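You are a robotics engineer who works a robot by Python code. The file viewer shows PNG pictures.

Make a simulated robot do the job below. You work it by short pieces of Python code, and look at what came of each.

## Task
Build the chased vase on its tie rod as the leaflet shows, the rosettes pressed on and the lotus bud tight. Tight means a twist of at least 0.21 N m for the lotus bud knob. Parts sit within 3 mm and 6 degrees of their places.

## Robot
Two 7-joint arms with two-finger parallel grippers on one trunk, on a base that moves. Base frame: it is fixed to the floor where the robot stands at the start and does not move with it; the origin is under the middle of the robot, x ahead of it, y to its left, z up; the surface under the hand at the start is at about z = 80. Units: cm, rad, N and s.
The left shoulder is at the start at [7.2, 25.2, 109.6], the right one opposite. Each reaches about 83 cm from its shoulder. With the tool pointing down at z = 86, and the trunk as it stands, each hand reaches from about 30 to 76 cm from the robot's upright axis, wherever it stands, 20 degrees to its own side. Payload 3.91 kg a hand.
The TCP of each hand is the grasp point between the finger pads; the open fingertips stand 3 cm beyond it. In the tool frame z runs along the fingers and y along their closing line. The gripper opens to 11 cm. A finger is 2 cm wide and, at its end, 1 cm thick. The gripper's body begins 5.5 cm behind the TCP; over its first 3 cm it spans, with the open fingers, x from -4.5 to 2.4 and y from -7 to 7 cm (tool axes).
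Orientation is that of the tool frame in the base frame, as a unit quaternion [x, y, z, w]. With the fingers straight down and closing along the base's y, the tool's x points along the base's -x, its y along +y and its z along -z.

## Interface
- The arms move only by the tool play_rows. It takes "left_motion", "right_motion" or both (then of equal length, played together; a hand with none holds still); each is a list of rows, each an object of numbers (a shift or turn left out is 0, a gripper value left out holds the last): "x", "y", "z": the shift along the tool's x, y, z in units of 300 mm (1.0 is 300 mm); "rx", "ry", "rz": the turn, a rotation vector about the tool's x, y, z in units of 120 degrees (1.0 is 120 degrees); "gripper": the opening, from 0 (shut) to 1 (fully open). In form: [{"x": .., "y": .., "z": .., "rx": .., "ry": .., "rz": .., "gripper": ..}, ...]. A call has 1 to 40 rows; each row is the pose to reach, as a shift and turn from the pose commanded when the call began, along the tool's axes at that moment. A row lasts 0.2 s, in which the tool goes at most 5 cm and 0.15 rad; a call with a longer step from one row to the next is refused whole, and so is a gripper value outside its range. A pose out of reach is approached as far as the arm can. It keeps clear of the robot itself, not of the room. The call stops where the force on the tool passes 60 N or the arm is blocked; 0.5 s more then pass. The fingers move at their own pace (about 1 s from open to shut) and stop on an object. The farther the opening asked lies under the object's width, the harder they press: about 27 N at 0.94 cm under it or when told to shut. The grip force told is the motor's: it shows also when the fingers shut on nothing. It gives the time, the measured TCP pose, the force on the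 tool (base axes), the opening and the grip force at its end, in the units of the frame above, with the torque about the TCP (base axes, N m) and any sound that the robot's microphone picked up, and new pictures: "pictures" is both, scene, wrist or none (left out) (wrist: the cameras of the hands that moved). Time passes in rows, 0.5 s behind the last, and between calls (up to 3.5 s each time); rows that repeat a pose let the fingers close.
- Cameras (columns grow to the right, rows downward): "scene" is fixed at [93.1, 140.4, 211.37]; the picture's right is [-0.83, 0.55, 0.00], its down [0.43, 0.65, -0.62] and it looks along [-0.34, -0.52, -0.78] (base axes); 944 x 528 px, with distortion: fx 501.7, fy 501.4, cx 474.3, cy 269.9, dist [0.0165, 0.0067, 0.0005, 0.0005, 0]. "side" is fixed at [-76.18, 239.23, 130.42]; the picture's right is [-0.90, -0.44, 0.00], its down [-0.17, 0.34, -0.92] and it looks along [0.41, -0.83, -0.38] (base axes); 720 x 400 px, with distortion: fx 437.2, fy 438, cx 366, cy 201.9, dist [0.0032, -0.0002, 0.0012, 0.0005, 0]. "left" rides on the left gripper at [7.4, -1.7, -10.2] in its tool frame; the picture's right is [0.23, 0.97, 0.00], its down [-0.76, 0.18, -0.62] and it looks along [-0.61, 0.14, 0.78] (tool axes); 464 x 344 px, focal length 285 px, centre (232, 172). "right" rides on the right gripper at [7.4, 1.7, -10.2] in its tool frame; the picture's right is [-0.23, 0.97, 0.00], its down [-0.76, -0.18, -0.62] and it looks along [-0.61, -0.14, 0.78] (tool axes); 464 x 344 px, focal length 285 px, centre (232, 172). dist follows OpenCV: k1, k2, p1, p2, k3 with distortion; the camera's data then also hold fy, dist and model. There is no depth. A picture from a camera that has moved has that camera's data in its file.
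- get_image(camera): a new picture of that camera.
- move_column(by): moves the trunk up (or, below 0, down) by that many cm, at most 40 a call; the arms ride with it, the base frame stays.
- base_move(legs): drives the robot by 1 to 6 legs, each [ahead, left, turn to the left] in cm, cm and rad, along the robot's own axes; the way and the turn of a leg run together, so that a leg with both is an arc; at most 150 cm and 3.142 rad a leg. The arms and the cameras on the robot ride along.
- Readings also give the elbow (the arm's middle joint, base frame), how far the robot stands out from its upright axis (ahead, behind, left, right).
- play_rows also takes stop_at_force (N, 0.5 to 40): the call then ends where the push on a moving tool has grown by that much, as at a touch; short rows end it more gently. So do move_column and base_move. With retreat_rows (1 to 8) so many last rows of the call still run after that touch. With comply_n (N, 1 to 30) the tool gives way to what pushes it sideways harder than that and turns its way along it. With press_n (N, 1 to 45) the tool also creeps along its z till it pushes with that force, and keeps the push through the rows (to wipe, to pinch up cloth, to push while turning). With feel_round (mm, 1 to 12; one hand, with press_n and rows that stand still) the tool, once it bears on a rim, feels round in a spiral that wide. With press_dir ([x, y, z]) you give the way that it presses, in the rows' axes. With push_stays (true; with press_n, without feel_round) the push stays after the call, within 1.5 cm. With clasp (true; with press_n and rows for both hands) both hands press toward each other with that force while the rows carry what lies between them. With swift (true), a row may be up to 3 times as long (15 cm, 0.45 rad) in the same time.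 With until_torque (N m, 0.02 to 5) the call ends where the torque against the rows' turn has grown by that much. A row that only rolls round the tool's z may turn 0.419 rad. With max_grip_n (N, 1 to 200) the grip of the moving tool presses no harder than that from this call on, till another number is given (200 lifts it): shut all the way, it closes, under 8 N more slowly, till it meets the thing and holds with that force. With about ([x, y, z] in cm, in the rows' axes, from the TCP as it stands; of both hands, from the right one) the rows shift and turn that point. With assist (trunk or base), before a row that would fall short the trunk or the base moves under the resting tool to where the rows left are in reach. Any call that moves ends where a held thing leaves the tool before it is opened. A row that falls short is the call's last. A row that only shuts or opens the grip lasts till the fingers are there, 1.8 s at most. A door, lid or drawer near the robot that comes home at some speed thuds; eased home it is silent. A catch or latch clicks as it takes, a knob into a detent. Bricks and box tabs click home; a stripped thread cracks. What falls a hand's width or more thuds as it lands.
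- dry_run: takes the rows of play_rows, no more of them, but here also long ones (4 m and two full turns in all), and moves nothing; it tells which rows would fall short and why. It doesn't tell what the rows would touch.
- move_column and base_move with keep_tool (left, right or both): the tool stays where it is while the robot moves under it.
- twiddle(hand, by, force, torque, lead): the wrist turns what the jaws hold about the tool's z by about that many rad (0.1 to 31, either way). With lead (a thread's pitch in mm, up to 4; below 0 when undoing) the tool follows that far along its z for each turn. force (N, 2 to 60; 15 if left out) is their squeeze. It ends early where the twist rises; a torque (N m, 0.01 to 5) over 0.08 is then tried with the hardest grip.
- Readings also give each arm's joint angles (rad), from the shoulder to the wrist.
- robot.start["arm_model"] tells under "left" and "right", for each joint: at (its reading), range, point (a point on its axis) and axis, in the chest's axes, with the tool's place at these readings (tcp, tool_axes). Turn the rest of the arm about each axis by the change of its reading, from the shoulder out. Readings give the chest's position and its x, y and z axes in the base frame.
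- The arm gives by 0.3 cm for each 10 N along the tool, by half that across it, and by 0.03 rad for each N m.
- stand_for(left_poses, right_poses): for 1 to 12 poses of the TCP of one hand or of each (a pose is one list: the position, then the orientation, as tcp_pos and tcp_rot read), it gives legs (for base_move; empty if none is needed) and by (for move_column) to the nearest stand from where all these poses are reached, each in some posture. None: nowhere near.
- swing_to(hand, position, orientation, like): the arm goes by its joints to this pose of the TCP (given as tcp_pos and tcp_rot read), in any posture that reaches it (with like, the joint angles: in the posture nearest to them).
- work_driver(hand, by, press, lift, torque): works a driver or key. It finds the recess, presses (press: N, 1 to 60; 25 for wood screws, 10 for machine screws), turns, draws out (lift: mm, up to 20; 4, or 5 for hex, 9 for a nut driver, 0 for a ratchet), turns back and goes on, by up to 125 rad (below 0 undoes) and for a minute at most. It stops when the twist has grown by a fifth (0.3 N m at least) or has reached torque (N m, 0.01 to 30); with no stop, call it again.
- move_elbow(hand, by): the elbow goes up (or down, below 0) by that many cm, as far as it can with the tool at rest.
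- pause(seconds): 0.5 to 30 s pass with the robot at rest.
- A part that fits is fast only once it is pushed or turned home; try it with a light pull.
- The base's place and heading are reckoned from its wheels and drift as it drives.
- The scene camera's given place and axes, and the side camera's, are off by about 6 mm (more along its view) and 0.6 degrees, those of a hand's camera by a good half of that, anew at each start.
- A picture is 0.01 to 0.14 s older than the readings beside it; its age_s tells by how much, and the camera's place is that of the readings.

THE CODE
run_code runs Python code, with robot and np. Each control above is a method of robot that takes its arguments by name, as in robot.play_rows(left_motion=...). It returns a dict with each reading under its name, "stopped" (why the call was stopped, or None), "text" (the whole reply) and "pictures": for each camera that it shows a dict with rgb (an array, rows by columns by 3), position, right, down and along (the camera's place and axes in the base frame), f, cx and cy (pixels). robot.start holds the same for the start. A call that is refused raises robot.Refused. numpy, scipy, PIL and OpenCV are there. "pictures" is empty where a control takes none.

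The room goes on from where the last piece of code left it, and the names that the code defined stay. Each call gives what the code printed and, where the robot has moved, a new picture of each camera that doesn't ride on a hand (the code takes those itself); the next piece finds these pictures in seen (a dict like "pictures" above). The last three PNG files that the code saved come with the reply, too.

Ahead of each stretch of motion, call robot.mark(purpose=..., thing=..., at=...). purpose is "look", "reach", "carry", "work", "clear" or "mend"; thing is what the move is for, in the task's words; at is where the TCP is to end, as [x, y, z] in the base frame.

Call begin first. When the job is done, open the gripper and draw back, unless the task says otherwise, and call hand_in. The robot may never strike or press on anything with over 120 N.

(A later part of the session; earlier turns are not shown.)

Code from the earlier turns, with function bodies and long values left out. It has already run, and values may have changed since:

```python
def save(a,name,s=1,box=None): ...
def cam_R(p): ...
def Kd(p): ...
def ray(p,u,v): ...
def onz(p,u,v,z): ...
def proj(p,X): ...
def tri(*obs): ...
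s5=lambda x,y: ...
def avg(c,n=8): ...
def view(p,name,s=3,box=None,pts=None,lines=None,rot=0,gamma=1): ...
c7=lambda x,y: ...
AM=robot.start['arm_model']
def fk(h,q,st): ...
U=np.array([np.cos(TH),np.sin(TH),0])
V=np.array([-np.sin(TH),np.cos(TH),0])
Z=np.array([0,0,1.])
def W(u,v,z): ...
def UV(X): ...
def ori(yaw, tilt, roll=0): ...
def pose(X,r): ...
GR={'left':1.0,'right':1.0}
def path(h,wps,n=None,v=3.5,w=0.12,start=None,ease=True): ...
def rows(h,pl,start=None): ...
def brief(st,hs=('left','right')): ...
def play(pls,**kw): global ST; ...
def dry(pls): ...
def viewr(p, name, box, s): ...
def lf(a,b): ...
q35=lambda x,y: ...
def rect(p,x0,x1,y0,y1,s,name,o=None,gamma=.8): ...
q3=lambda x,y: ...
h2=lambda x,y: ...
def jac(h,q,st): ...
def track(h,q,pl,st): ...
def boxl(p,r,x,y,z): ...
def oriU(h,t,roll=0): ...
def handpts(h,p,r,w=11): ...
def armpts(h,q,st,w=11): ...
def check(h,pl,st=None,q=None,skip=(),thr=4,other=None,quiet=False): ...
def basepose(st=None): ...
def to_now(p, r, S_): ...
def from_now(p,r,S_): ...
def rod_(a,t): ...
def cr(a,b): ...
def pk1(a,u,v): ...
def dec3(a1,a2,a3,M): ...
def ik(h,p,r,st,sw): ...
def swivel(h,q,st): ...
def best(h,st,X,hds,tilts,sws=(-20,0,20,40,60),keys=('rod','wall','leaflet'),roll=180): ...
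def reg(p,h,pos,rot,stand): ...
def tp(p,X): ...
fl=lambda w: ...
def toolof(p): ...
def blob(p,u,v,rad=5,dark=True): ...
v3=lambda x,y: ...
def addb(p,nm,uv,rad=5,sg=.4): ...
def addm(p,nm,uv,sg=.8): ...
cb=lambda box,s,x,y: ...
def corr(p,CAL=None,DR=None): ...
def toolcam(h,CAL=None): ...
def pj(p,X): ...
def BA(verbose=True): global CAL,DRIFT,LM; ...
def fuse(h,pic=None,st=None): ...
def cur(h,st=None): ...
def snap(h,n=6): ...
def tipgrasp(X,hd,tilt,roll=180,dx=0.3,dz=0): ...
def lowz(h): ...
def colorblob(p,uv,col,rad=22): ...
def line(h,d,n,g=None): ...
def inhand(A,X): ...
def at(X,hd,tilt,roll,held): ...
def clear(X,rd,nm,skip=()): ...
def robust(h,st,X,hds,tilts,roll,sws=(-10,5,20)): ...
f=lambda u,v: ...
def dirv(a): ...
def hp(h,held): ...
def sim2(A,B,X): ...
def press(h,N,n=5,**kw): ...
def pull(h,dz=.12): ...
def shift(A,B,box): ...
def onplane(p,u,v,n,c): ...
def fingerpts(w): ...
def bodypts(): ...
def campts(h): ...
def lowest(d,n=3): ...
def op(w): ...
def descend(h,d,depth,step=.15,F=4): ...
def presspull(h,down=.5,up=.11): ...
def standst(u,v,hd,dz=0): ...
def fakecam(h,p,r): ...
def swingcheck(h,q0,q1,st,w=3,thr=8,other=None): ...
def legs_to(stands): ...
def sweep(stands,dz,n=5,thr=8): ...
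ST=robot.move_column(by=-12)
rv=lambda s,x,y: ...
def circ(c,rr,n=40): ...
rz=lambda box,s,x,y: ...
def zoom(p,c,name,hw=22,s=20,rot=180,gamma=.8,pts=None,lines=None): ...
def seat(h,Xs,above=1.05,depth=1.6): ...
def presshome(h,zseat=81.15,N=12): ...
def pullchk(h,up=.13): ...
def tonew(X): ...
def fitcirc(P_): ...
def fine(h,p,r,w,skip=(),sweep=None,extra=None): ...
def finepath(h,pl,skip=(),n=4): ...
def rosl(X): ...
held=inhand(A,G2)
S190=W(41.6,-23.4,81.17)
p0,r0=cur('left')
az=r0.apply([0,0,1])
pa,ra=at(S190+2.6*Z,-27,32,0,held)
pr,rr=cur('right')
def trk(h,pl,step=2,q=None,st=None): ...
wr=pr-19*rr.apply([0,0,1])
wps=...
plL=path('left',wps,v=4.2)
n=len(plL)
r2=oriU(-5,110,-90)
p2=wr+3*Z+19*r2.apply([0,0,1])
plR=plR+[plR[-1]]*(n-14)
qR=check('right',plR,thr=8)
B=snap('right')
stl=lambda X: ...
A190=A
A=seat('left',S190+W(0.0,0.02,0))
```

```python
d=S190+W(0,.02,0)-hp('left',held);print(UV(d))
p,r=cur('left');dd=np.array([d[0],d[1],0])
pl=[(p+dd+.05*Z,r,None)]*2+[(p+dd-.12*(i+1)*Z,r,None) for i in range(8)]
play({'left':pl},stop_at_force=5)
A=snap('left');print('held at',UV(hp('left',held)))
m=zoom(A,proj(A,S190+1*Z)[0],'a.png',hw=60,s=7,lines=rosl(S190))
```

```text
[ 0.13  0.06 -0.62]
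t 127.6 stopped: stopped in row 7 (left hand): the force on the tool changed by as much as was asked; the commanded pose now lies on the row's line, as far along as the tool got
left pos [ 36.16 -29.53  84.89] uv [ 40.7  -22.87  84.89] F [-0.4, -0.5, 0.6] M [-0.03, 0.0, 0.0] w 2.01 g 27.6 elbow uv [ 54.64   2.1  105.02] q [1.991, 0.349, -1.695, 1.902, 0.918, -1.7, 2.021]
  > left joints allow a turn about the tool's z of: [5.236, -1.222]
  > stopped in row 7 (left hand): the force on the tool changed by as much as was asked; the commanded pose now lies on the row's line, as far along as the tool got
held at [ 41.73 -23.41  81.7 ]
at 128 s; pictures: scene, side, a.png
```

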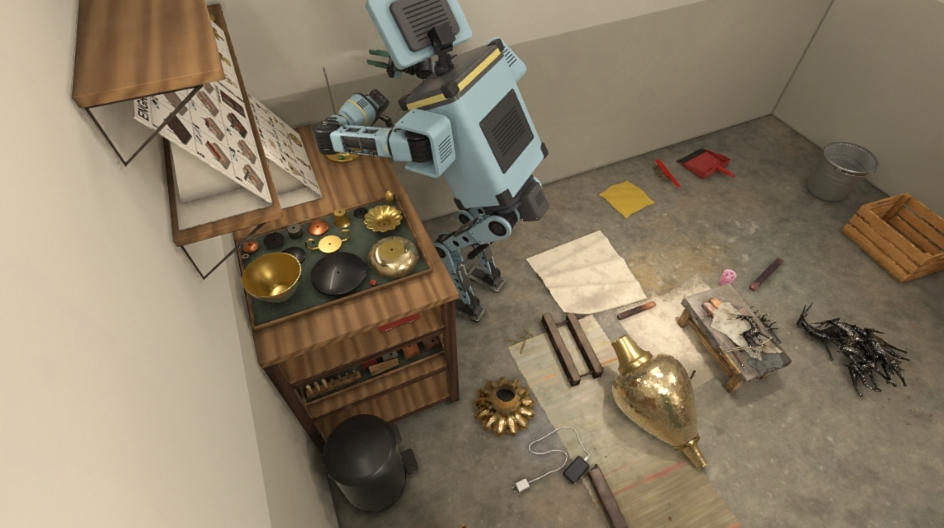

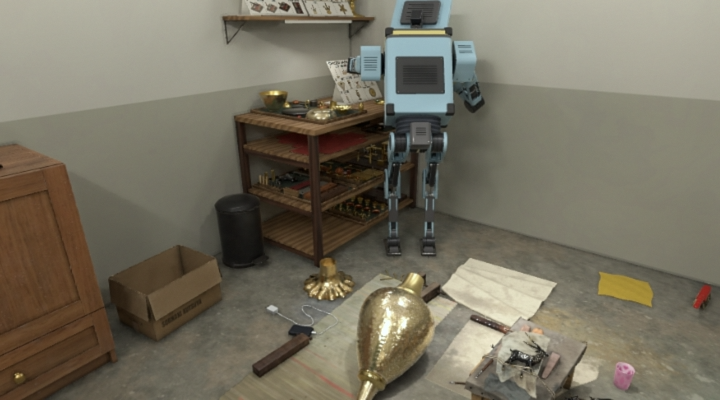

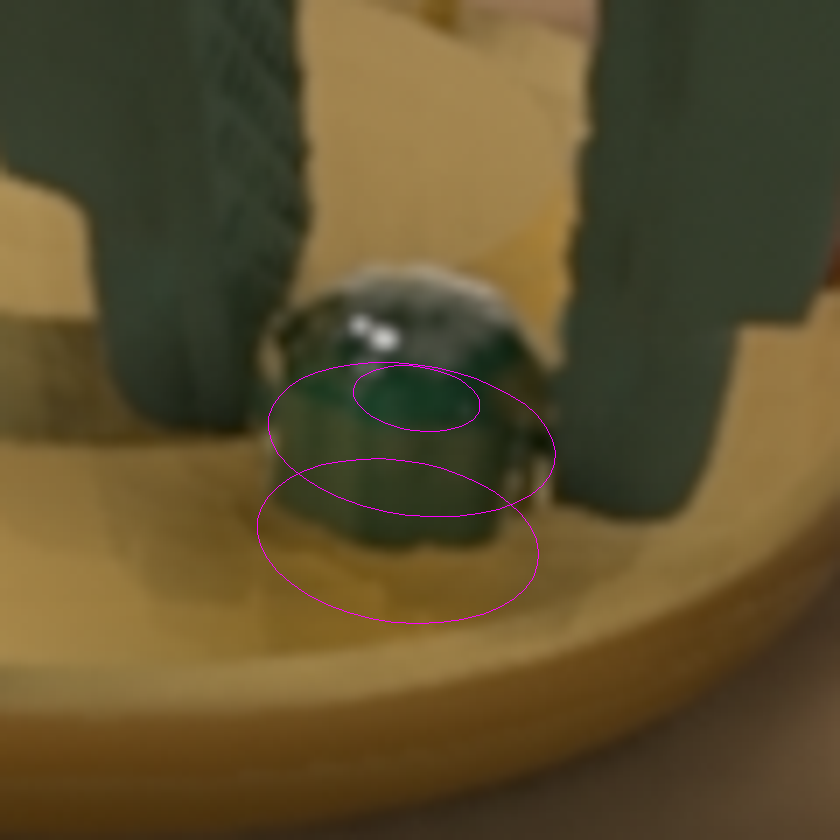

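```python
p,r=cur('left')
pd=r.inv().apply([0,0,-1.])
play({'left':[(p,r,None)]*3},press_n=12,feel_round=3,press_dir=pd.tolist())
A=snap('left');print('held at',UV(hp('left',held)))
m=zoom(A,proj(A,S190+1*Z)[0],'a.png',hw=60,s=7,lines=rosl(S190))
```

```text
t 129.9 stopped: stopped in row 3 (left hand): it sank and bears again, or is held from two sides; the commanded pose is now the measured one
left pos [ 36.16 -29.5   84.28] uv [ 40.69 -22.84  84.28] F [0.5, 0.4, 0.8] M [0.01, 0.02, -0.01] w 2.01 g 27.1 elbow uv [ 54.52   2.   104.64] q [1.981, 0.34, -1.702, 1.895, 0.897, -1.707, 2.028]
  > left joints allow a turn about the tool's z of: [5.411, -1.222]
  > the left tool went since the first touch: [0.0, 0.0, -0.1]
  > heard: snap
  > stopped in row 3 (left hand): it sank and bears again, or is held from two sides; the commanded pose is now the measured one
held at [ 41.8  -23.43  81.11]
at 130 s; pictures: scene, side, a.png
```

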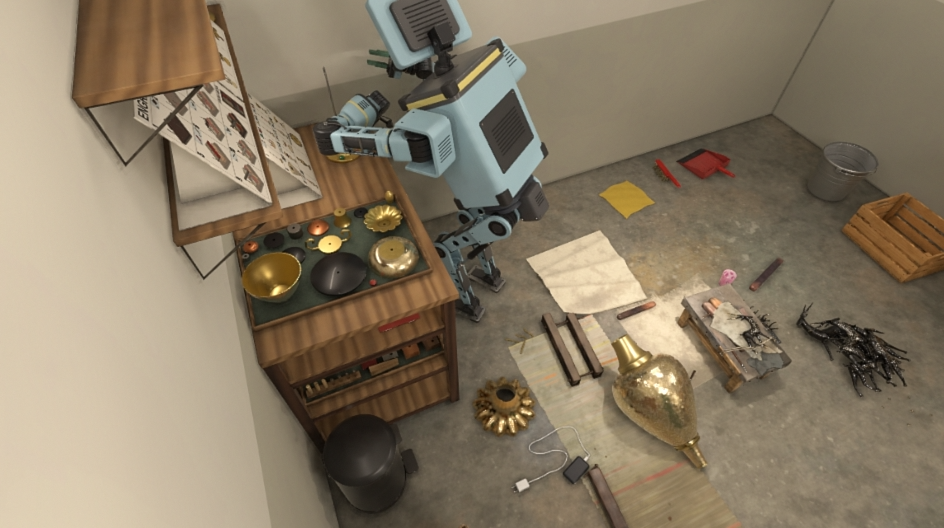

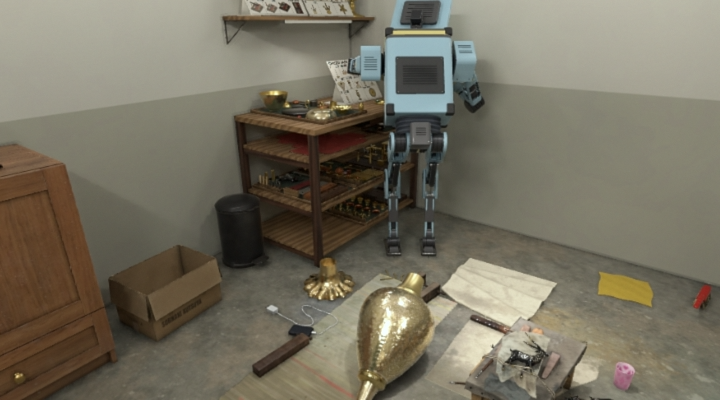

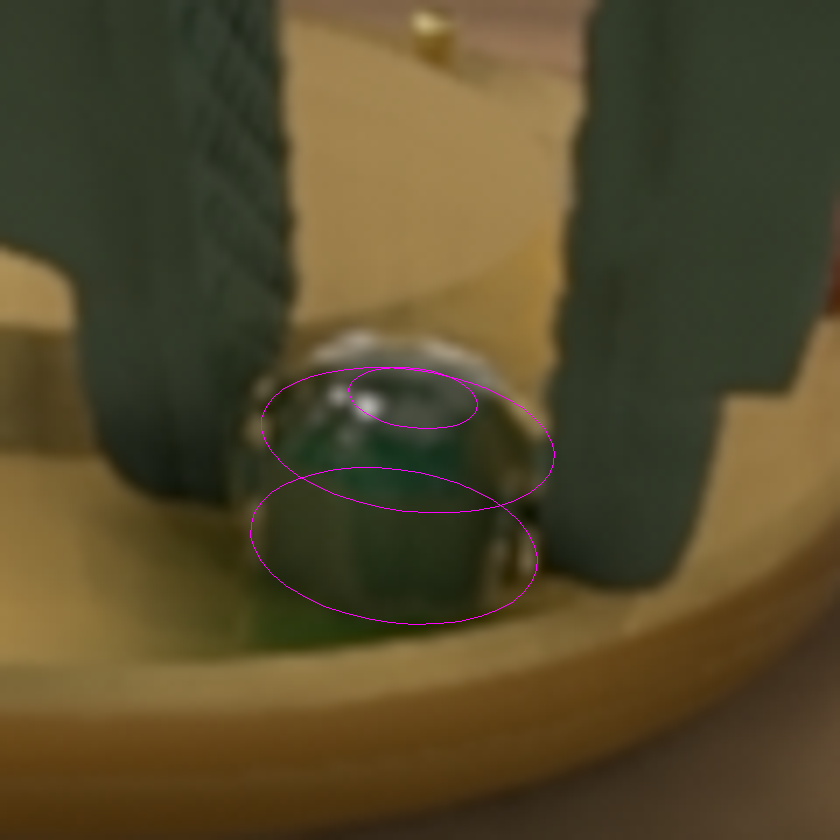

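```python
robot.mark(purpose='work',thing='check green rosette with a light pull',at=cur('left')[0].tolist())
A=pullchk('left',.13)
m=zoom(A,proj(A,S190+1*Z)[0],'a.png',hw=60,s=7,lines=rosl(S190))
```

```text
t 130.9 stopped: None
left pos [ 36.16 -29.5   84.28] uv [ 40.69 -22.84  84.28] F [-0.8, 0.3, -3.8] M [0.03, 0.04, 0.02] w 2.01 g 26.9 elbow uv [ 54.52   2.   104.64] q [1.981, 0.34, -1.702, 1.895, 0.899, -1.707, 2.026]
  > left joints allow a turn about the tool's z of: [5.411, -1.222]
held at [ 41.77 -23.39  81.09]
at 131 s; pictures: scene, side, a.png
```

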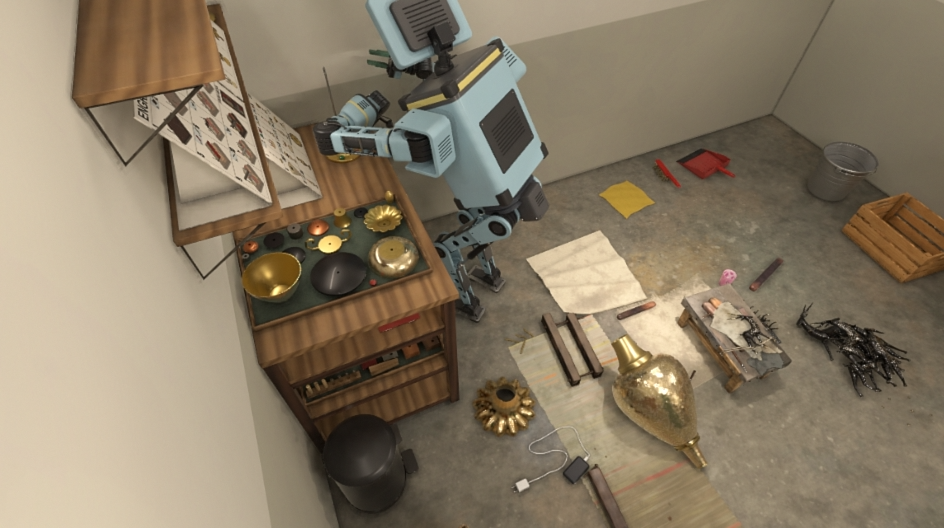

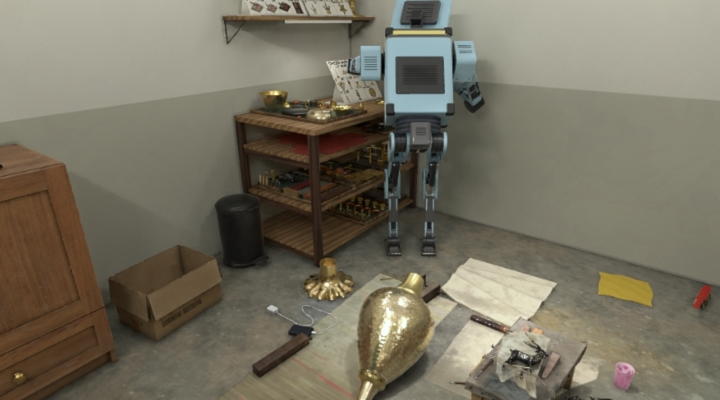

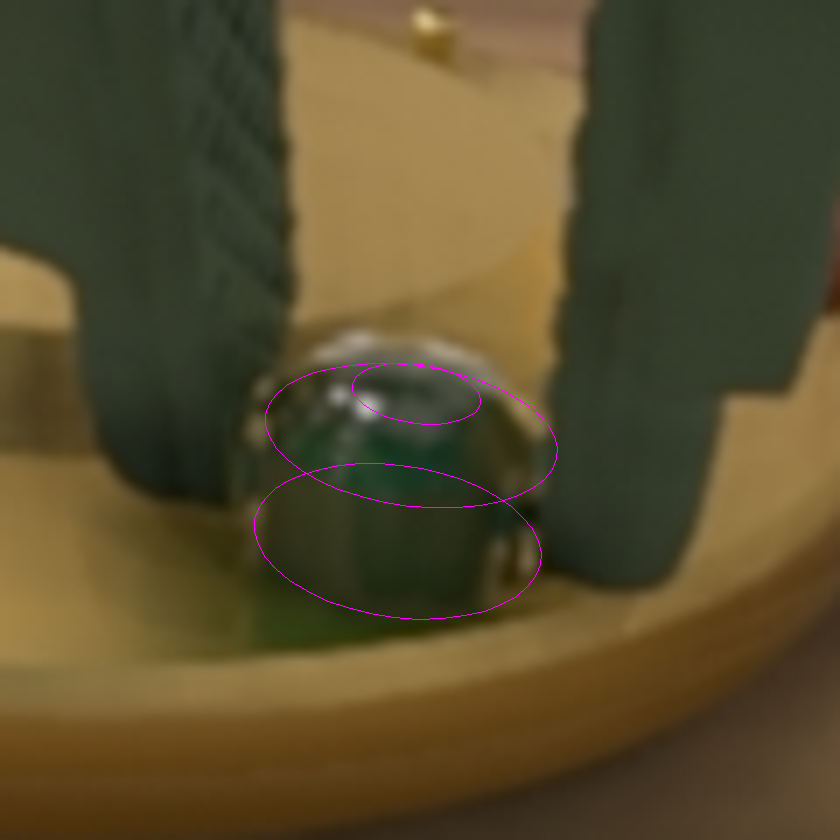

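```python
R3=W(56.73,50.1,80.8)
# stud positions from the hover picture
for nm,g in (('10',W(54.6,-21,81.8)),('310',W(52.3,-27.1,81.8))):
    print(nm,proj(A190,g))
m1=zoom(A190,proj(A190,W(54.6,-21,81.5))[0],'a.png',hw=15,s=20,lines=stl(W(54.6,-21,81.17)))
m2=zoom(A190,proj(A190,W(52.3,-27.1,81.5))[0],'b.png',hw=15,s=20,lines=stl(W(52.3,-27.1,81.17)))
for hd in(-90,-80,-70):
  for tl in (24,28,32):
    pg,rg_=tipgrasp(R3+.17*Z,hd,tl,0,dx=.38)
    print(hd,tl,lowest(fine('left',pg,rg_,2.7,skip=('r3',))),[ (sw,[q.round(2).tolist() for q in ik('left',pg,rg_,ST,sw) if q[2]<0 and q[5]<0]) for sw in (0,20,40)])
```

```text
10 [[294.   171.32]]
310 [[223.84 162.  ]]
-90 24 [('trayrim', 0.49), ('bigblk', 0.84), ('dome', 1.12)] [(0, []), (20, []), (40, [[1.66, 2.53, -1.93, 1.73, 2.41, -1.01, -1.91]])]
-90 28 [('trayrim', 0.42), ('bigblk', 0.89), ('dome', 1.2)] [(0, []), (20, []), (40, [[1.68, 2.52, -1.96, 1.68, 2.48, -1.06, -1.98]])]
-90 32 [('trayrim', 0.36), ('bigblk', 0.95), ('dome', 1.25)] [(0, []), (20, []), (40, [[1.71, 2.51, -1.98, 1.62, 2.55, -1.11, -2.05]])]
-80 24 [('trayrim', 0.13), ('bigblk', 1.01), ('dome', 1.05)] [(0, []), (20, []), (40, [])]
-80 28 [('trayrim', 0.07), ('bigblk', 1.07), ('dome', 1.14)] [(0, []), (20, []), (40, [[1.68, 2.56, -1.97, 1.73, 2.5, -0.97, -1.85]])]
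-80 32 [('trayrim', 0.03), ('bigblk', 1.14), ('dome', 1.23)] [(0, []), (20, []), (40, [[1.71, 2.56, -2.0, 1.68, 2.58, -1.01, -1.93]])]
-70 24 [('trayrim', -0.14), ('dome', 1.07), ('bigblk', 1.26)] [(0, []), (20, []), (40, [])]
-70 28 [('trayrim', -0.18), ('dome', 1.15), ('bigblk', 1.31)] [(0, []), (20, []), (40, [])]
-70 32 [('trayrim', -0.22), ('dome', 1.2), ('bigblk', 1.37)] [(0, []), (20, []), (40, [])]
at 131 s; pictures: a.png, b.png
```

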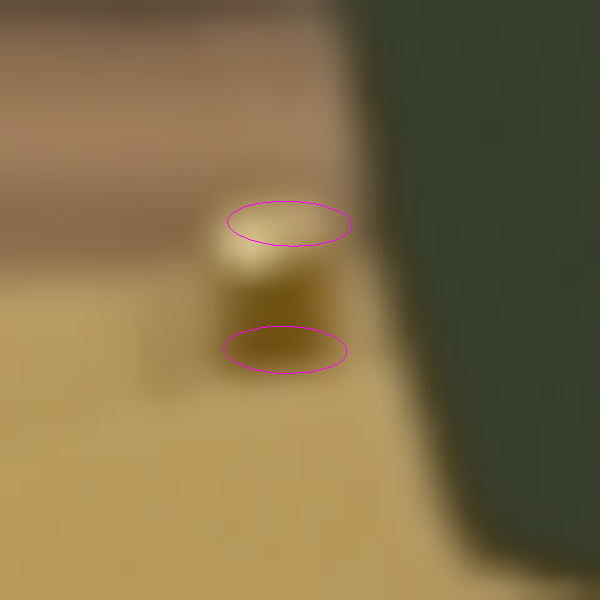

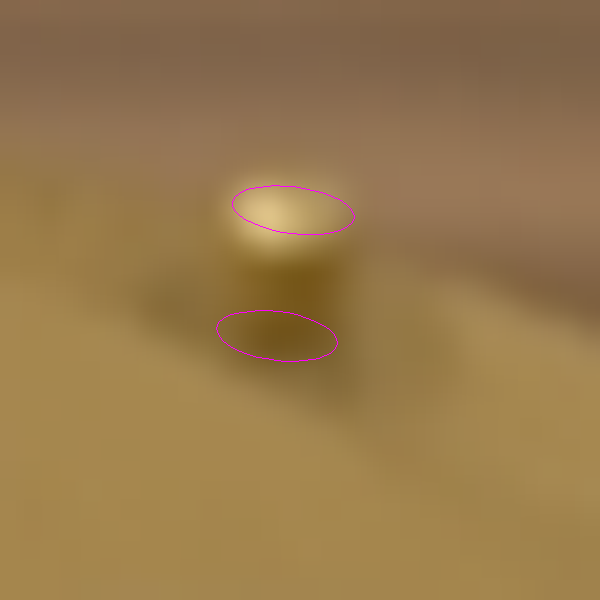

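```python
def iks(h,p,r,sws=(-10,10,30),st=None):
    st=st or ST;rg=np.array(AM[h]['range']);o=[]
    for sw in sws:
        for q in ik(h,p,r,st,sw):
            if q[2]*(1 if h=='left' else 1)<0 and q[5]<0.3:
                X,rd,nm=armpts(h,q,st,2.7);c=clear(X,rd,nm)
                o.append((sw,q.round(2).tolist(),round(float(np.minimum(q-rg[:,0],rg[:,1]-q).min()),2),{k:x for k,x in c.items() if x[0]<3 and 'finger' not in x[1]}))
    return o
for hd in(90,):
  for tl in (24,28,32):
   for dx in (.45,.6):
    pg,rg_=tipgrasp(R3+.17*Z,hd,tl,0,dx=dx)
    print(hd,tl,dx,lowest(fine('left',pg,rg_,2.7,skip=('r3',))))
   for o in iks('left',pg,rg_):print('   ',o)
S10=W(54.6,-21.0,81.17)
for hd in(-130,-140,-150):
  for tl in (24,28,32):
    pg,rg_=tipgrasp(S10+.17*Z,hd,tl,0,dx=.55)
    print(hd,tl)
    for o in iks('left',pg,rg_):print('   ',o)
```

```text
90 24 0.45 [('trayrim', 0.02), ('bigblk', 0.84), ('dome', 1.26)]
90 24 0.6 [('trayrim', 0.17), ('bigblk', 0.75), ('dome', 1.17)]
    (10, [2.06, 2.52, -1.82, 2.19, 1.1, -1.58, 2.23], 0.04, {})
    (30, [1.69, 2.45, -1.78, 2.19, 1.22, -1.28, 2.36], 0.11, {})
90 28 0.45 [('trayrim', 0.09), ('bigblk', 0.74), ('dome', 1.22)]
90 28 0.6 [('trayrim', 0.23), ('bigblk', 0.65), ('dome', 1.13)]
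    (10, [2.07, 2.5, -1.85, 2.22, 1.03, -1.63, 2.28], 0.07, {})
    (30, [1.7, 2.42, -1.79, 2.22, 1.16, -1.35, 2.43], 0.15, {})
90 32 0.45 [('trayrim', 0.21), ('bigblk', 0.63), ('dome', 1.17)]
90 32 0.6 [('trayrim', 0.33), ('bigblk', 0.54), ('dome', 1.09)]
    (-10, [2.44, 2.56, -1.91, 2.23, 0.78, -1.94, 2.11], 0.0, {})
    (10, [2.09, 2.47, -1.88, 2.23, 0.97, -1.69, 2.32], 0.1, {})
    (30, [1.7, 2.38, -1.8, 2.23, 1.1, -1.42, 2.49], 0.18, {})
-130 24
    (-10, [1.78, 0.8, -1.31, 1.58, 1.59, -1.25, -0.63], 0.75, {})
    (10, [2.12, 0.8, -1.81, 1.58, 1.84, -1.0, -0.67], 0.76, {})
    (30, [2.41, 0.7, -2.26, 1.58, 2.17, -0.77, -0.81], 0.3, {})
-130 28
    (-10, [1.75, 0.83, -1.29, 1.58, 1.63, -1.2, -0.67], 0.81, {})
    (10, [2.11, 0.84, -1.81, 1.58, 1.9, -0.94, -0.73], 0.76, {})
    (30, [2.41, 0.73, -2.28, 1.58, 2.25, -0.72, -0.9], 0.29, {})
-130 32
    (-10, [1.72, 0.86, -1.27, 1.59, 1.68, -1.14, -0.72], 0.86, {'leaflet': (2.7, 'fore')})
    (10, [2.09, 0.86, -1.81, 1.59, 1.96, -0.89, -0.8], 0.76, {'leaflet': (2.7, 'rail')})
    (30, [2.4, 0.75, -2.29, 1.59, 2.34, -0.68, -0.99], 0.28, {'leaflet': (2.7, 'rail')})
-140 24
    (-10, [1.79, 0.77, -1.31, 1.5, 1.66, -1.31, -0.85], 0.7, {})
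    (10, [2.11, 0.77, -1.8, 1.5, 1.93, -1.07, -0.9], 0.76, {})
    (30, [2.39, 0.67, -2.25, 1.5, 2.26, -0.85, -1.05], 0.32, {})
-140 28
    (-10, [1.77, 0.79, -1.3, 1.5, 1.71, -1.26, -0.9], 0.74, {'leaflet': (2.1, 'cam')})
    (10, [2.1, 0.8, -1.8, 1.5, 1.99, -1.03, -0.97], 0.77, {'leaflet': (2.1, 'cam')})
    (30, [2.38, 0.7, -2.26, 1.5, 2.35, -0.82, -1.14], 0.31, {'leaflet': (2.1, 'cam')})
-140 32
    (-10, [1.75, 0.81, -1.29, 1.49, 1.78, -1.22, -0.95], 0.78, {'leaflet': (1.3, 'cam')})
    (10, [2.08, 0.82, -1.8, 1.49, 2.07, -0.99, -1.04], 0.77, {'leaflet': (1.3, 'cam')})
    (30, [2.37, 0.72, -2.26, 1.49, 2.44, -0.8, -1.24], 0.31, {'leaflet': (1.3, 'cam')})
-150 24
    (-10, [1.81, 0.73, -1.32, 1.43, 1.71, -1.37, -1.05], 0.64, {'leaflet': (1.7, 'cam')})
    (10, [2.11, 0.73, -1.79, 1.43, 1.99, -1.14, -1.12], 0.77, {'leaflet': (1.7, 'cam')})
    (30, [2.36, 0.64, -2.23, 1.43, 2.32, -0.95, -1.27], 0.34, {'leaflet': (1.7, 'cam')})
-150 28
    (-10, [1.8, 0.75, -1.31, 1.41, 1.78, -1.34, -1.11], 0.66, {'leaflet': (0.8, 'cam')})
    (10, [2.09, 0.75, -1.79, 1.41, 2.06, -1.12, -1.19], 0.77, {'leaflet': (0.8, 'cam')})
    (30, [2.35, 0.66, -2.23, 1.41, 2.41, -0.94, -1.36], 0.33, {'leaflet': (0.8, 'cam')})
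-150 32
    (-10, [1.78, 0.76, -1.3, 1.38, 1.84, -1.32, -1.16], 0.69, {'leaflet': (-0.1, 'cam')})
    (10, [2.07, 0.77, -1.79, 1.38, 2.14, -1.11, -1.26], 0.72, {'leaflet': (-0.1, 'cam')})
    (30, [2.33, 0.68, -2.23, 1.38, 2.5, -0.94, -1.44], 0.33, {'leaflet': (-0.1, 'cam')})
at 131 s; pictures: none, as the robot has not moved
```

```python
print(UV(ST['chest position']),UV(standst(3.56,13.77,-53.4,0)['chest position']))
G3=W(92.1,34.7,80.8)
for dz in (0,6,12):
    st=standst(3.56,13.77,-53.4,dz);print('dz',dz)
    pg,rg_=tipgrasp(R3+.17*Z,-90,26,0,dx=.5)
    for o in iks('left',pg,rg_,(0,20,40,55),st):print('  r3 -90',o)
    pg,rg_=tipgrasp(R3+.17*Z,90,26,0,dx=.5)
    for o in iks('left',pg,rg_,(0,20,40),st):print('  r3 +90',o)
    pg,rg_=tipgrasp(S10+.17*Z,-140,26,0,dx=.5)
    for o in iks('left',pg,rg_,(0,20,40),st):print('  s10',o)
    pg,rg_=tipgrasp(G3+.17*Z,5,25,0,dx=.6)
    for o in iks('left',pg,rg_,(0,20,40),st):print('  g3',o[:3])
    pg,rg_=tipgrasp(W(52.3,-27.1,81.34),165,25,0,dx=.6)
    for o in iks('left',pg,rg_,(0,20,40),st):print('  s310',o)
```

```text
[  7.25   9.25 109.98] [  6.69   9.43 110.66]
dz 0
  r3 -90 (40, [1.67, 2.5, -1.96, 1.68, 2.44, -1.02, -1.94], 0.07, {})
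  r3 -90 (55, [1.45, 2.42, -2.0, 1.68, 2.73, -0.92, -2.15], 0.13, {})
  r3 +90 (0, [2.25, 2.53, -1.87, 2.18, 0.97, -1.74, 2.17], 0.04, {})
  r3 +90 (20, [1.89, 2.45, -1.83, 2.18, 1.12, -1.46, 2.33], 0.12, {})
  r3 +90 (40, [1.5, 2.38, -1.75, 2.18, 1.23, -1.16, 2.46], 0.19, {})
  s10 (0, [1.92, 0.79, -1.55, 1.47, 1.82, -1.16, -0.92], 0.85, {'leaflet': (2.6, 'cam')})
  s10 (20, [2.23, 0.74, -2.03, 1.47, 2.13, -0.94, -1.03], 0.54, {'leaflet': (2.6, 'cam')})
  s10 (40, [2.45, 0.6, -2.44, 1.47, 2.52, -0.76, -1.25], 0.13, {'leaflet': (2.6, 'cam')})
  g3 (0, [2.92, 1.74, -2.47, 1.16, 1.25, -1.07, 0.58], 0.04)
  g3 (20, [1.48, 1.66, -1.33, 1.16, 1.52, -0.88, 0.62], 0.9)
  g3 (40, [0.44, 1.78, -0.6, 1.16, 1.82, -0.68, 0.59], 0.78)
  s310 (0, [1.97, 0.24, -1.58, 0.65, 1.91, -1.66, -2.06], 0.35, {'leaflet': (1.2, 'cam')})
  s310 (20, [2.08, 0.22, -1.94, 0.65, 2.24, -1.56, -2.12], 0.45, {'leaflet': (1.2, 'cam')})
  s310 (40, [2.17, 0.16, -2.29, 0.65, 2.58, -1.48, -2.2], 0.28, {'leaflet': (1.2, 'cam')})
dz 6
  r3 -90 (20, [1.96, 2.51, -2.03, 1.63, 2.06, -1.13, -1.74], 0.05, {})
  r3 -90 (40, [1.68, 2.4, -2.1, 1.63, 2.38, -0.92, -1.92], 0.17, {})
  r3 -90 (55, [1.46, 2.3, -2.12, 1.63, 2.69, -0.81, -2.14], 0.17, {})
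  r3 +90 (0, [2.25, 2.48, -2.09, 2.1, 0.84, -1.67, 2.23], 0.09, {})
  r3 +90 (20, [1.91, 2.33, -2.05, 2.1, 0.99, -1.42, 2.42], 0.23, {})
  r3 +90 (40, [1.5, 2.21, -1.93, 2.1, 1.1, -1.15, 2.58], 0.35, {})
  s10 (0, [1.69, 0.7, -1.54, 1.29, 1.8, -1.1, -1.04], 0.9, {'leaflet': (2.6, 'cam')})
  s10 (20, [1.94, 0.66, -1.99, 1.29, 2.13, -0.9, -1.13], 0.58, {'leaflet': (2.6, 'cam')})
  s10 (40, [2.14, 0.54, -2.39, 1.29, 2.54, -0.74, -1.34], 0.18, {'leaflet': (2.6, 'cam')})
  g3 (0, [0.3, 1.35, -0.01, 1.01, 1.21, -0.97, 0.56], 0.98)
  g3 (20, [0.7, 1.5, -0.72, 1.01, 1.48, -0.8, 0.61], 0.98)
dz 12
  r3 -90 (20, [1.99, 2.44, -2.2, 1.54, 2.0, -1.05, -1.75], 0.12, {})
  r3 -90 (40, [1.73, 2.3, -2.28, 1.54, 2.34, -0.84, -1.92], 0.27, {})
  r3 -90 (55, [1.52, 2.18, -2.3, 1.54, 2.68, -0.73, -2.14], 0.19, {})
  r3 +90 (0, [2.27, 2.43, -2.31, 1.98, 0.73, -1.6, 2.28], 0.14, {})
  r3 +90 (20, [1.97, 2.24, -2.3, 1.98, 0.89, -1.38, 2.49], 0.26, {})
  r3 +90 (40, [1.57, 2.06, -2.17, 1.98, 1.01, -1.13, 2.67], 0.33, {})
  s10 (0, [1.47, 0.58, -1.54, 1.04, 1.82, -1.06, -1.2], 0.95, {'leaflet': (2.6, 'cam')})
  s10 (20, [1.67, 0.55, -1.95, 1.04, 2.17, -0.89, -1.29], 0.62, {'leaflet': (2.6, 'cam')})
  s10 (40, [1.83, 0.46, -2.33, 1.04, 2.59, -0.77, -1.46], 0.23, {'leaflet': (2.6, 'cam')})
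  g3 (0, [0.61, 1.23, -0.48, 0.77, 1.23, -0.86, 0.48], 0.73)
  g3 (20, [0.92, 1.32, -1.1, 0.77, 1.52, -0.72, 0.52], 0.73)
  g3 (40, [1.44, 1.33, -1.93, 0.77, 1.86, -0.59, 0.49], 0.64)
at 131 s; pictures: none, as the robot has not moved
```

```python
p0,r0=cur('left');az0=r0.apply([0,0,1]);g=2.7/11
def toR3(hd,tl,dx):
    pg,rg_=tipgrasp(R3+.17*Z,hd,tl,0,dx=dx);az=rg_.apply([0,0,1])
    if hd<0: mids=[(W(56,0,94),oriU(-55,18,0),g),(W(66,22,95),oriU(-72,18,0),g),(W(61,46,93),oriU(-88,24,0),g)]
    else: mids=[(W(56,0,94),oriU(-30,15,0),g),(W(63,22,95),oriU(25,12,0),g),(W(58,42,92.5),oriU(80,22,0),g)]
    wps=[(p0+1.2*Z-az0*.8,r0,g),(p0+4*Z-az0*2,r0,g),(W(43,-13,92),oriU(-35,26,0),g)]+mids+[(pg-az*4.5,rg_,g)]
    pl=path('left',wps,v=4.2);return pl,pg,rg_,az
for hd,tl,dx in((-90,26,.5),(90,28,.6)):
    pl,pg,rg_,az=toR3(hd,tl,dx);print(len(pl))
    trk('left',pl,5);finepath('left',pl,skip=('r3',))
    print(dry({'left':pl+[(pg-az*2,rg_,g),(pg,rg_,g)]}))
```

```text
25
0 [ 40. -23.  86.] [ 2.    0.34 -1.68  1.92  0.92 -1.73  2.03] sw 1 d 42 e 0.0 [ 54.   2. 105.]
5 [ 46. -10.  93.] [ 2.1   0.85 -1.52  2.37  1.18 -1.68  1.72] sw -1 d 30 e 0.0 [ 61.  17. 109.]
10 [60.  5. 94.] [ 2.12  1.59 -1.46  2.32  1.47 -1.41  0.64] sw -3 d 31 e 0.0 [ 57.  41. 109.]
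15 [66. 24. 95.] [ 2.17  2.12 -1.47  2.13  1.73 -1.41 -0.33] sw -6 d 36 e 0.0 [ 44.  53. 108.]
20 [62. 44. 93.] [ 2.25  2.52 -1.5   1.85  1.88 -1.62 -1.21] sw -11 d 43 e 0.0 [ 31.  56. 105.]
24 [57. 53. 88.] [ 2.62  2.55 -1.46  1.52  1.58 -1.99 -1.59] sw -34 d 51 e 3.5 [32. 54. 96.]
[('trayrim', (3.2, 24)), ('bigblk', (4.14, 24)), ('dome', (6.17, 24)), ('h1', (6.28, 16))]
left hand would fall short: row 23, 24, 25, 26, 27 (row 23: joint 2, 6 at its end (1 is at the shoulder); short by 1.4 cm and 0.0 rad; another posture of the arm reaches the last pose; with assist the robot looks for a place from which the rows are in reach)
29
0 [ 40. -23.  86.] [ 2.    0.34 -1.68  1.92  0.92 -1.73  2.03] sw 1 d 42 e 0.0 [ 54.   2. 105.]
5 [46. -9. 93.] [ 2.09  0.84 -1.52  2.35  1.2  -1.72  1.82] sw -2 d 30 e 0.0 [ 61.  17. 109.]
10 [58.  4. 94.] [ 2.12  1.43 -1.45  2.34  1.41 -1.64  1.48] sw -4 d 31 e 0.0 [ 59.  36. 109.]
15 [63. 18. 95.] [ 2.13  1.81 -1.43  2.31  1.46 -1.71  1.64] sw -5 d 31 e 0.0 [ 52.  46. 109.]
20 [61. 30. 95.] [ 2.12  2.12 -1.43  2.36  1.42 -1.81  1.94] sw -5 d 30 e 0.0 [ 44.  53. 109.]
25 [58. 41. 93.] [ 2.1   2.42 -1.52  2.34  1.3  -1.83  2.18] sw -1 d 31 e 0.0 [ 34.  56. 109.]
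28 [57. 47. 88.] [ 2.07  2.48 -1.71  2.28  1.12 -1.76  2.3 ] sw 6 d 32 e 0.0 [ 32.  56. 109.]
[('bigblk', (2.42, 28)), ('dome', (3.12, 28)), ('trayrim', (4.64, 28)), ('h1', (5.94, 20))]
every row is in reach
at 131 s; pictures: scene, side
```

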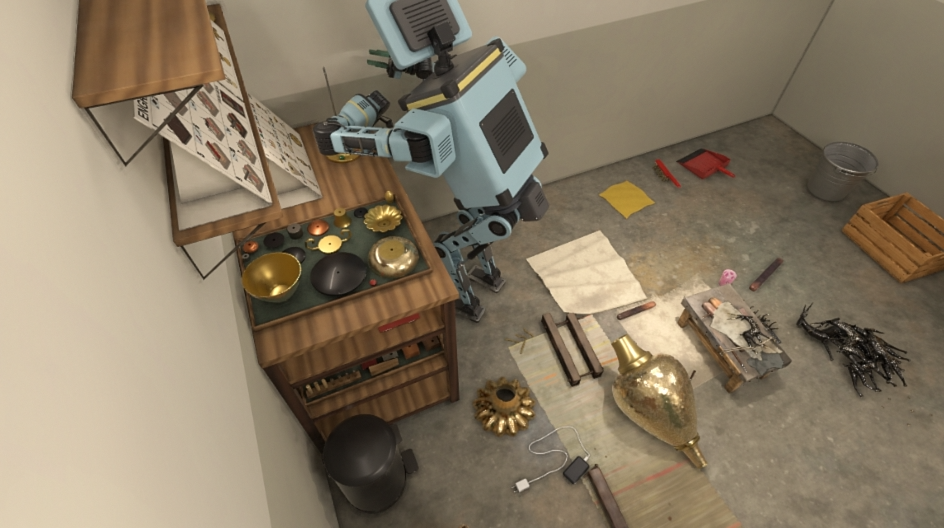

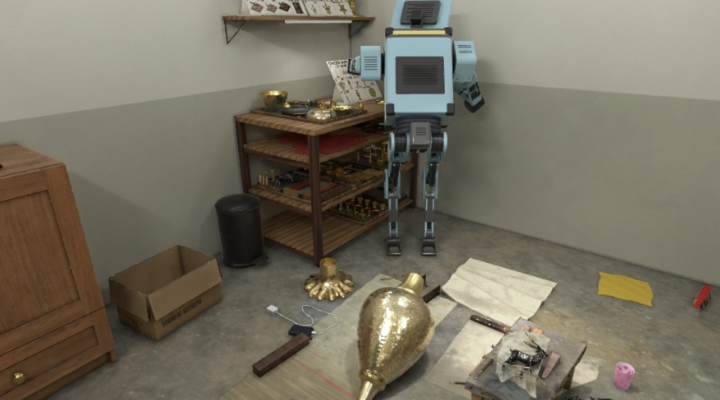

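```python
GR['left']=g
pl,pg,rg_,az=toR3(90,28,.6)
pl=[(p0,r0,g)]+pl
check('left',pl,thr=5)
robot.mark(purpose='reach',thing='red rosette',at=pg.tolist())
play({'left':pl})
A=snap('left',8)
view(A,'b.png',2,rot=180,gamma=.8,lines=[np.array([W(u,51.4,81.75) for u in (50,56,63)]),np.array([W(u,51.4,80.8) for u in (50,56,63)])])
m=zoom(A,proj(A,R3+.5*Z)[0],'a.png',hw=35,s=12,lines=rosl(R3))
```

```text
left n 30 err 0.02 0.000 q [ 2.07  2.48 -1.71  2.28  1.12 -1.76  2.3 ] margin 0.08 j2 dq 0.16 elb [ 32.  56. 109.] {'table': (1.7, 'finger', 0), 'dome': (1.7, 'finger', 29), 'bigblk': (4.5, 'finger', 29), 'other': (3.7, 'wrist/finger', 2)}
t 137.6 stopped: None
left pos [64.04 36.29 87.93] uv [56.85 46.76 87.93] F [0.2, -0.6, 0.2] M [-0.01, 0.0, 0.02] w 2.71 g 0.1 elbow uv [ 33.32  55.7  114.29] q [1.869, 2.459, -1.669, 2.281, 1.201, -1.613, 2.367]
  > left joints allow a turn about the tool's z of: [5.585, -0.698]
at 138 s; pictures: scene, side, b.png, a.png
```

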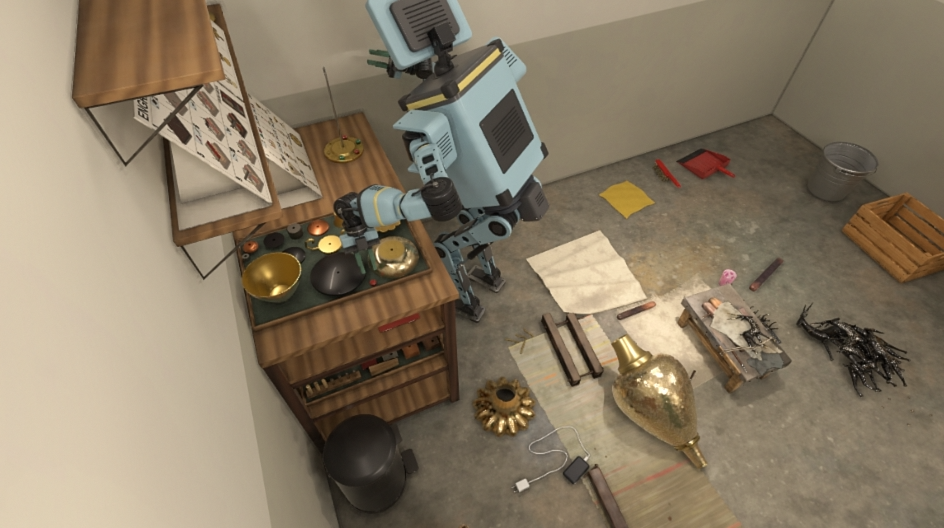

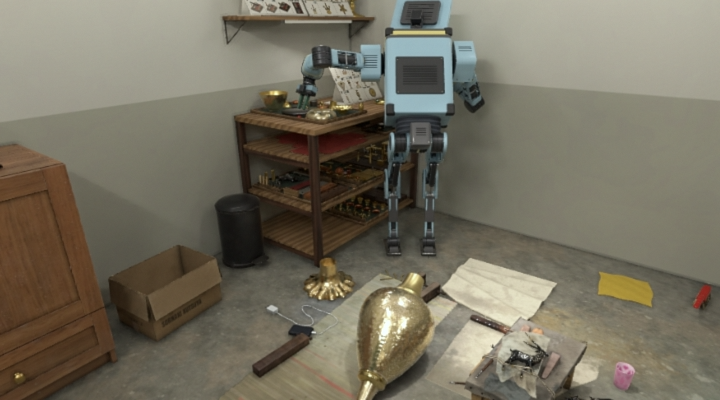

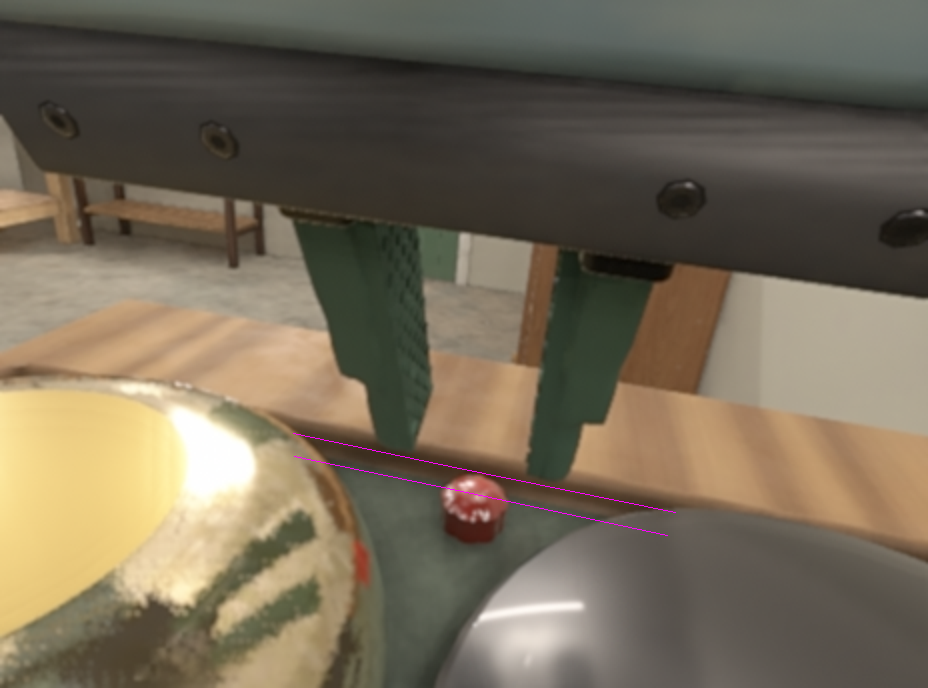

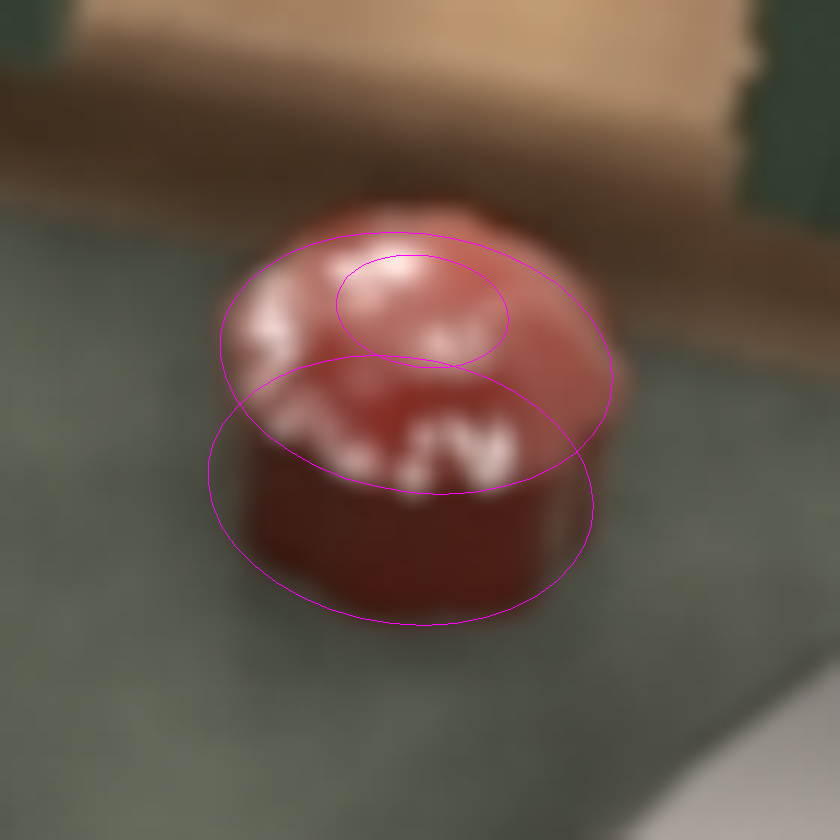

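```python
R3=W(56.77,50.15,80.8)
pg,rg_=tipgrasp(R3+.2*Z,90,28,0,dx=.55);az=rg_.apply([0,0,1])
pl=path('left',[(pg-az*2.2,rg_),(pg,rg_)],v=1.0)
finepath('left',pl,skip=('r3',))
play({'left':pl},stop_at_force=6)
A=snap('left');print(lowz('left'),inhand(A,R3))
if ST['stopped'] is None and lowz('left')<81.1:
    p,r=cur('left');play({'left':[(p,r,0.0)]})
    A=snap('left');held=inhand(A,R3);print(held,lowz('left'));held[1]=0
m=zoom(A,proj(A,R3+.5*Z)[0],'a.png',hw=50,s=8,lines=rosl(R3))
```

```text
[('trayrim', (0.15, 6)), ('bigblk', (0.69, 5)), ('dome', (1.22, 4)), ('h1', (7.29, 4))]
t 140.1 stopped: None
left pos [64.31 38.41 84.17] uv [56.75 48.89 84.17] F [-0.7, -0.1, -0.7] M [-0.01, 0.03, -0.01] w 2.71 g 0.1 elbow uv [ 33.38  55.72 113.28] q [1.899, 2.457, -1.826, 2.22, 1.094, -1.499, 2.356]
  > left joints allow a turn about the tool's z of: [6.283, -0.873]
81.08054741494253 [0.42 0.02 3.57]
t 140.7 stopped: None
left pos [64.3  38.43 84.13] uv [56.74 48.91 84.13] F [0.1, -0.6, 0.0] M [0.02, 0.0, 0.0] w 2.0 g 27.0 elbow uv [ 33.38  55.72 113.28] q [1.899, 2.457, -1.827, 2.218, 1.094, -1.499, 2.356]
  > left joints allow a turn about the tool's z of: [6.283, -0.873]
[0.42 0.01 3.53] 81.0444265219153
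at 141 s; pictures: scene, side, a.png
```

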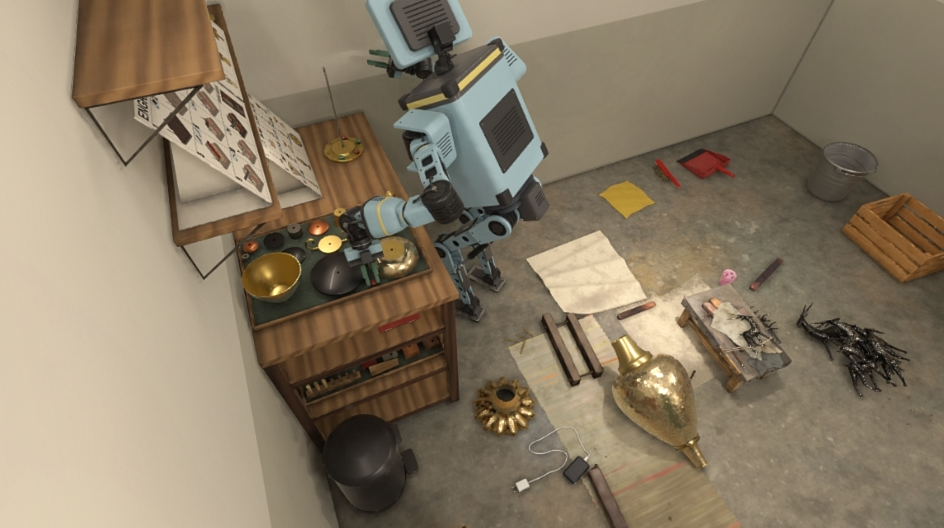

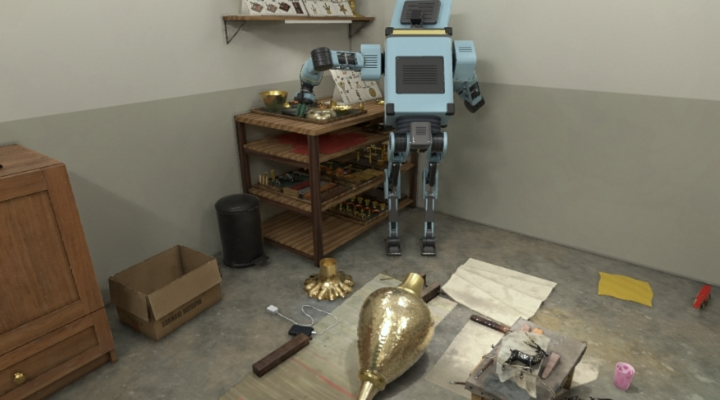

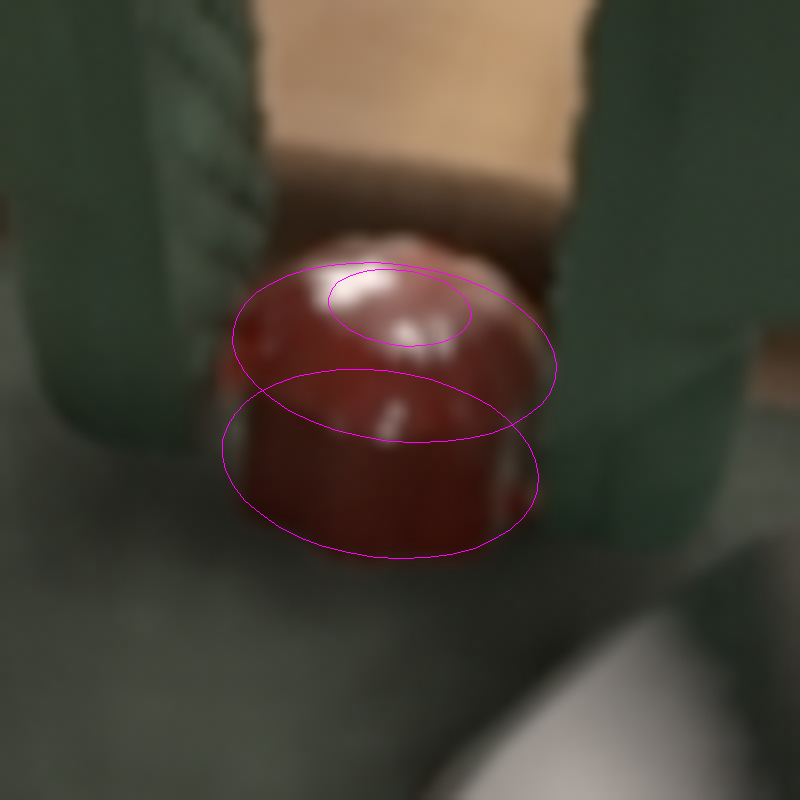

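```python
RODUV=np.array([48.05,-22.15])
def bossclear(p,r,w):
    X=p+r.apply(fingerpts(w));Q=np.c_[X@U,X@V,X[:,2]];a=np.hypot(Q[:,0]-RODUV[0],Q[:,1]-RODUV[1])
    prof=np.array([(rr_,np.interp(rr_,[0,4.5,5.0,7.9],[82.0,82.0,81.17,81.17])) for rr_ in np.arange(3,5.01,.05)])
    d=np.hypot(a[:,None]-prof[:,0],Q[:,2][:,None]-prof[:,1]).min(1);ins=Q[:,2]<np.interp(a,[0,4.5,5.0],[82,82,81.17],right=0)
    return round(float(np.where(ins,-d,d).min()),2)
for hd in(-130,-135,-140,-145):
    p,r=at(S10,hd,28,0,held);print(hd,bossclear(p,r,2.0),bossclear(p,r,2.7),[o[3] for o in iks('left',p,r,(10,))])
p0,r0=cur('left');az0=r0.apply([0,0,1])
pa,ra=at(S10+2.6*Z,-137,28,0,held)
wps=[(p0-az0*.6+1.2*Z,r0),(p0-az0*4+2.5*Z,r0),(W(61,36,94),oriU(55,16,0)),(W(64,18,95),oriU(-20,12,0)),(W(57,-2,94),oriU(-85,16,0)),(W(55.5,-14,91),oriU(-125,26,0)),(pa+1.2*Z+W(0,.8,0),ra),(pa,ra)]
pl=path('left',wps,v=4.2,w=.13);print(len(pl))
trk('left',pl,5);finepath('left',pl,skip=('r3',));check('left',pl,thr=5)
print(dry({'left':pl}))
```

```text
-130 0.46 0.34 [{}]
-135 0.54 0.42 [{'leaflet': (2.9, 'cam')}]
-140 0.63 0.54 [{'leaflet': (2.1, 'cam')}]
-145 0.73 0.68 [{'leaflet': (1.4, 'cam')}]
35
0 [57. 49. 86.] [ 1.89  2.47 -1.78  2.23  1.12 -1.53  2.34] sw 18 d 34 e 0.0 [ 33.  56. 114.]
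5 [60. 39. 94.] [ 1.88  2.38 -1.42  2.33  1.39 -1.62  2.02] sw 8 d 31 e 0.0 [ 36.  55. 114.]
10 [62. 29. 95.] [ 1.9   2.19 -1.32  2.36  1.46 -1.57  1.62] sw 4 d 30 e 0.0 [ 42.  53. 113.]
15 [64. 21. 95.] [ 1.91  1.98 -1.28  2.32  1.5  -1.52  1.14] sw 1 d 31 e 0.0 [ 48.  50. 112.]
20 [62. 11. 95.] [ 1.92  1.72 -1.26  2.27  1.53 -1.47  0.71] sw -2 d 32 e 0.0 [ 54.  44. 110.]
25 [57. -1. 94.] [ 1.92  1.37 -1.26  2.22  1.53 -1.44  0.35] sw -6 d 34 e 0.0 [ 60.  34. 108.]
30 [ 56. -11.  92.] [ 1.86  1.1  -1.27  1.93  1.64 -1.29 -0.33] sw -8 d 41 e 0.0 [ 62.  26. 106.]
34 [ 56. -20.  87.] [ 1.81  0.81 -1.29  1.54  1.72 -1.28 -0.81] sw -11 d 50 e 0.0 [ 61.  17. 103.]
[('trayrim', (1.61, 0)), ('bigblk', (1.91, 0)), ('dome', (2.43, 0)), ('h1', (5.87, 10))]
left n 35 err 0.01 0.000 q [ 1.81  0.81 -1.29  1.54  1.72 -1.28 -0.81] margin 0.08 j2 dq 0.18 elb [ 61.  17. 103.] {'table': (3.1, 'finger', 0), 'leaflet': (3.8, 'fore', 34), 'dome': (1.2, 'finger', 0), 'bigblk': (2.5, 'finger', 0)}
left hand would fall short: row 28, 29, 30, 31, 32, 33, 34, 35 (row 28: joint 3, 7 at its end (1 is at the shoulder); short by 1.1 cm and 3.246 rad; another posture of the arm reaches the last pose; with assist the robot looks for a place from which the rows are in reach)
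at 141 s; pictures: scene, side
```

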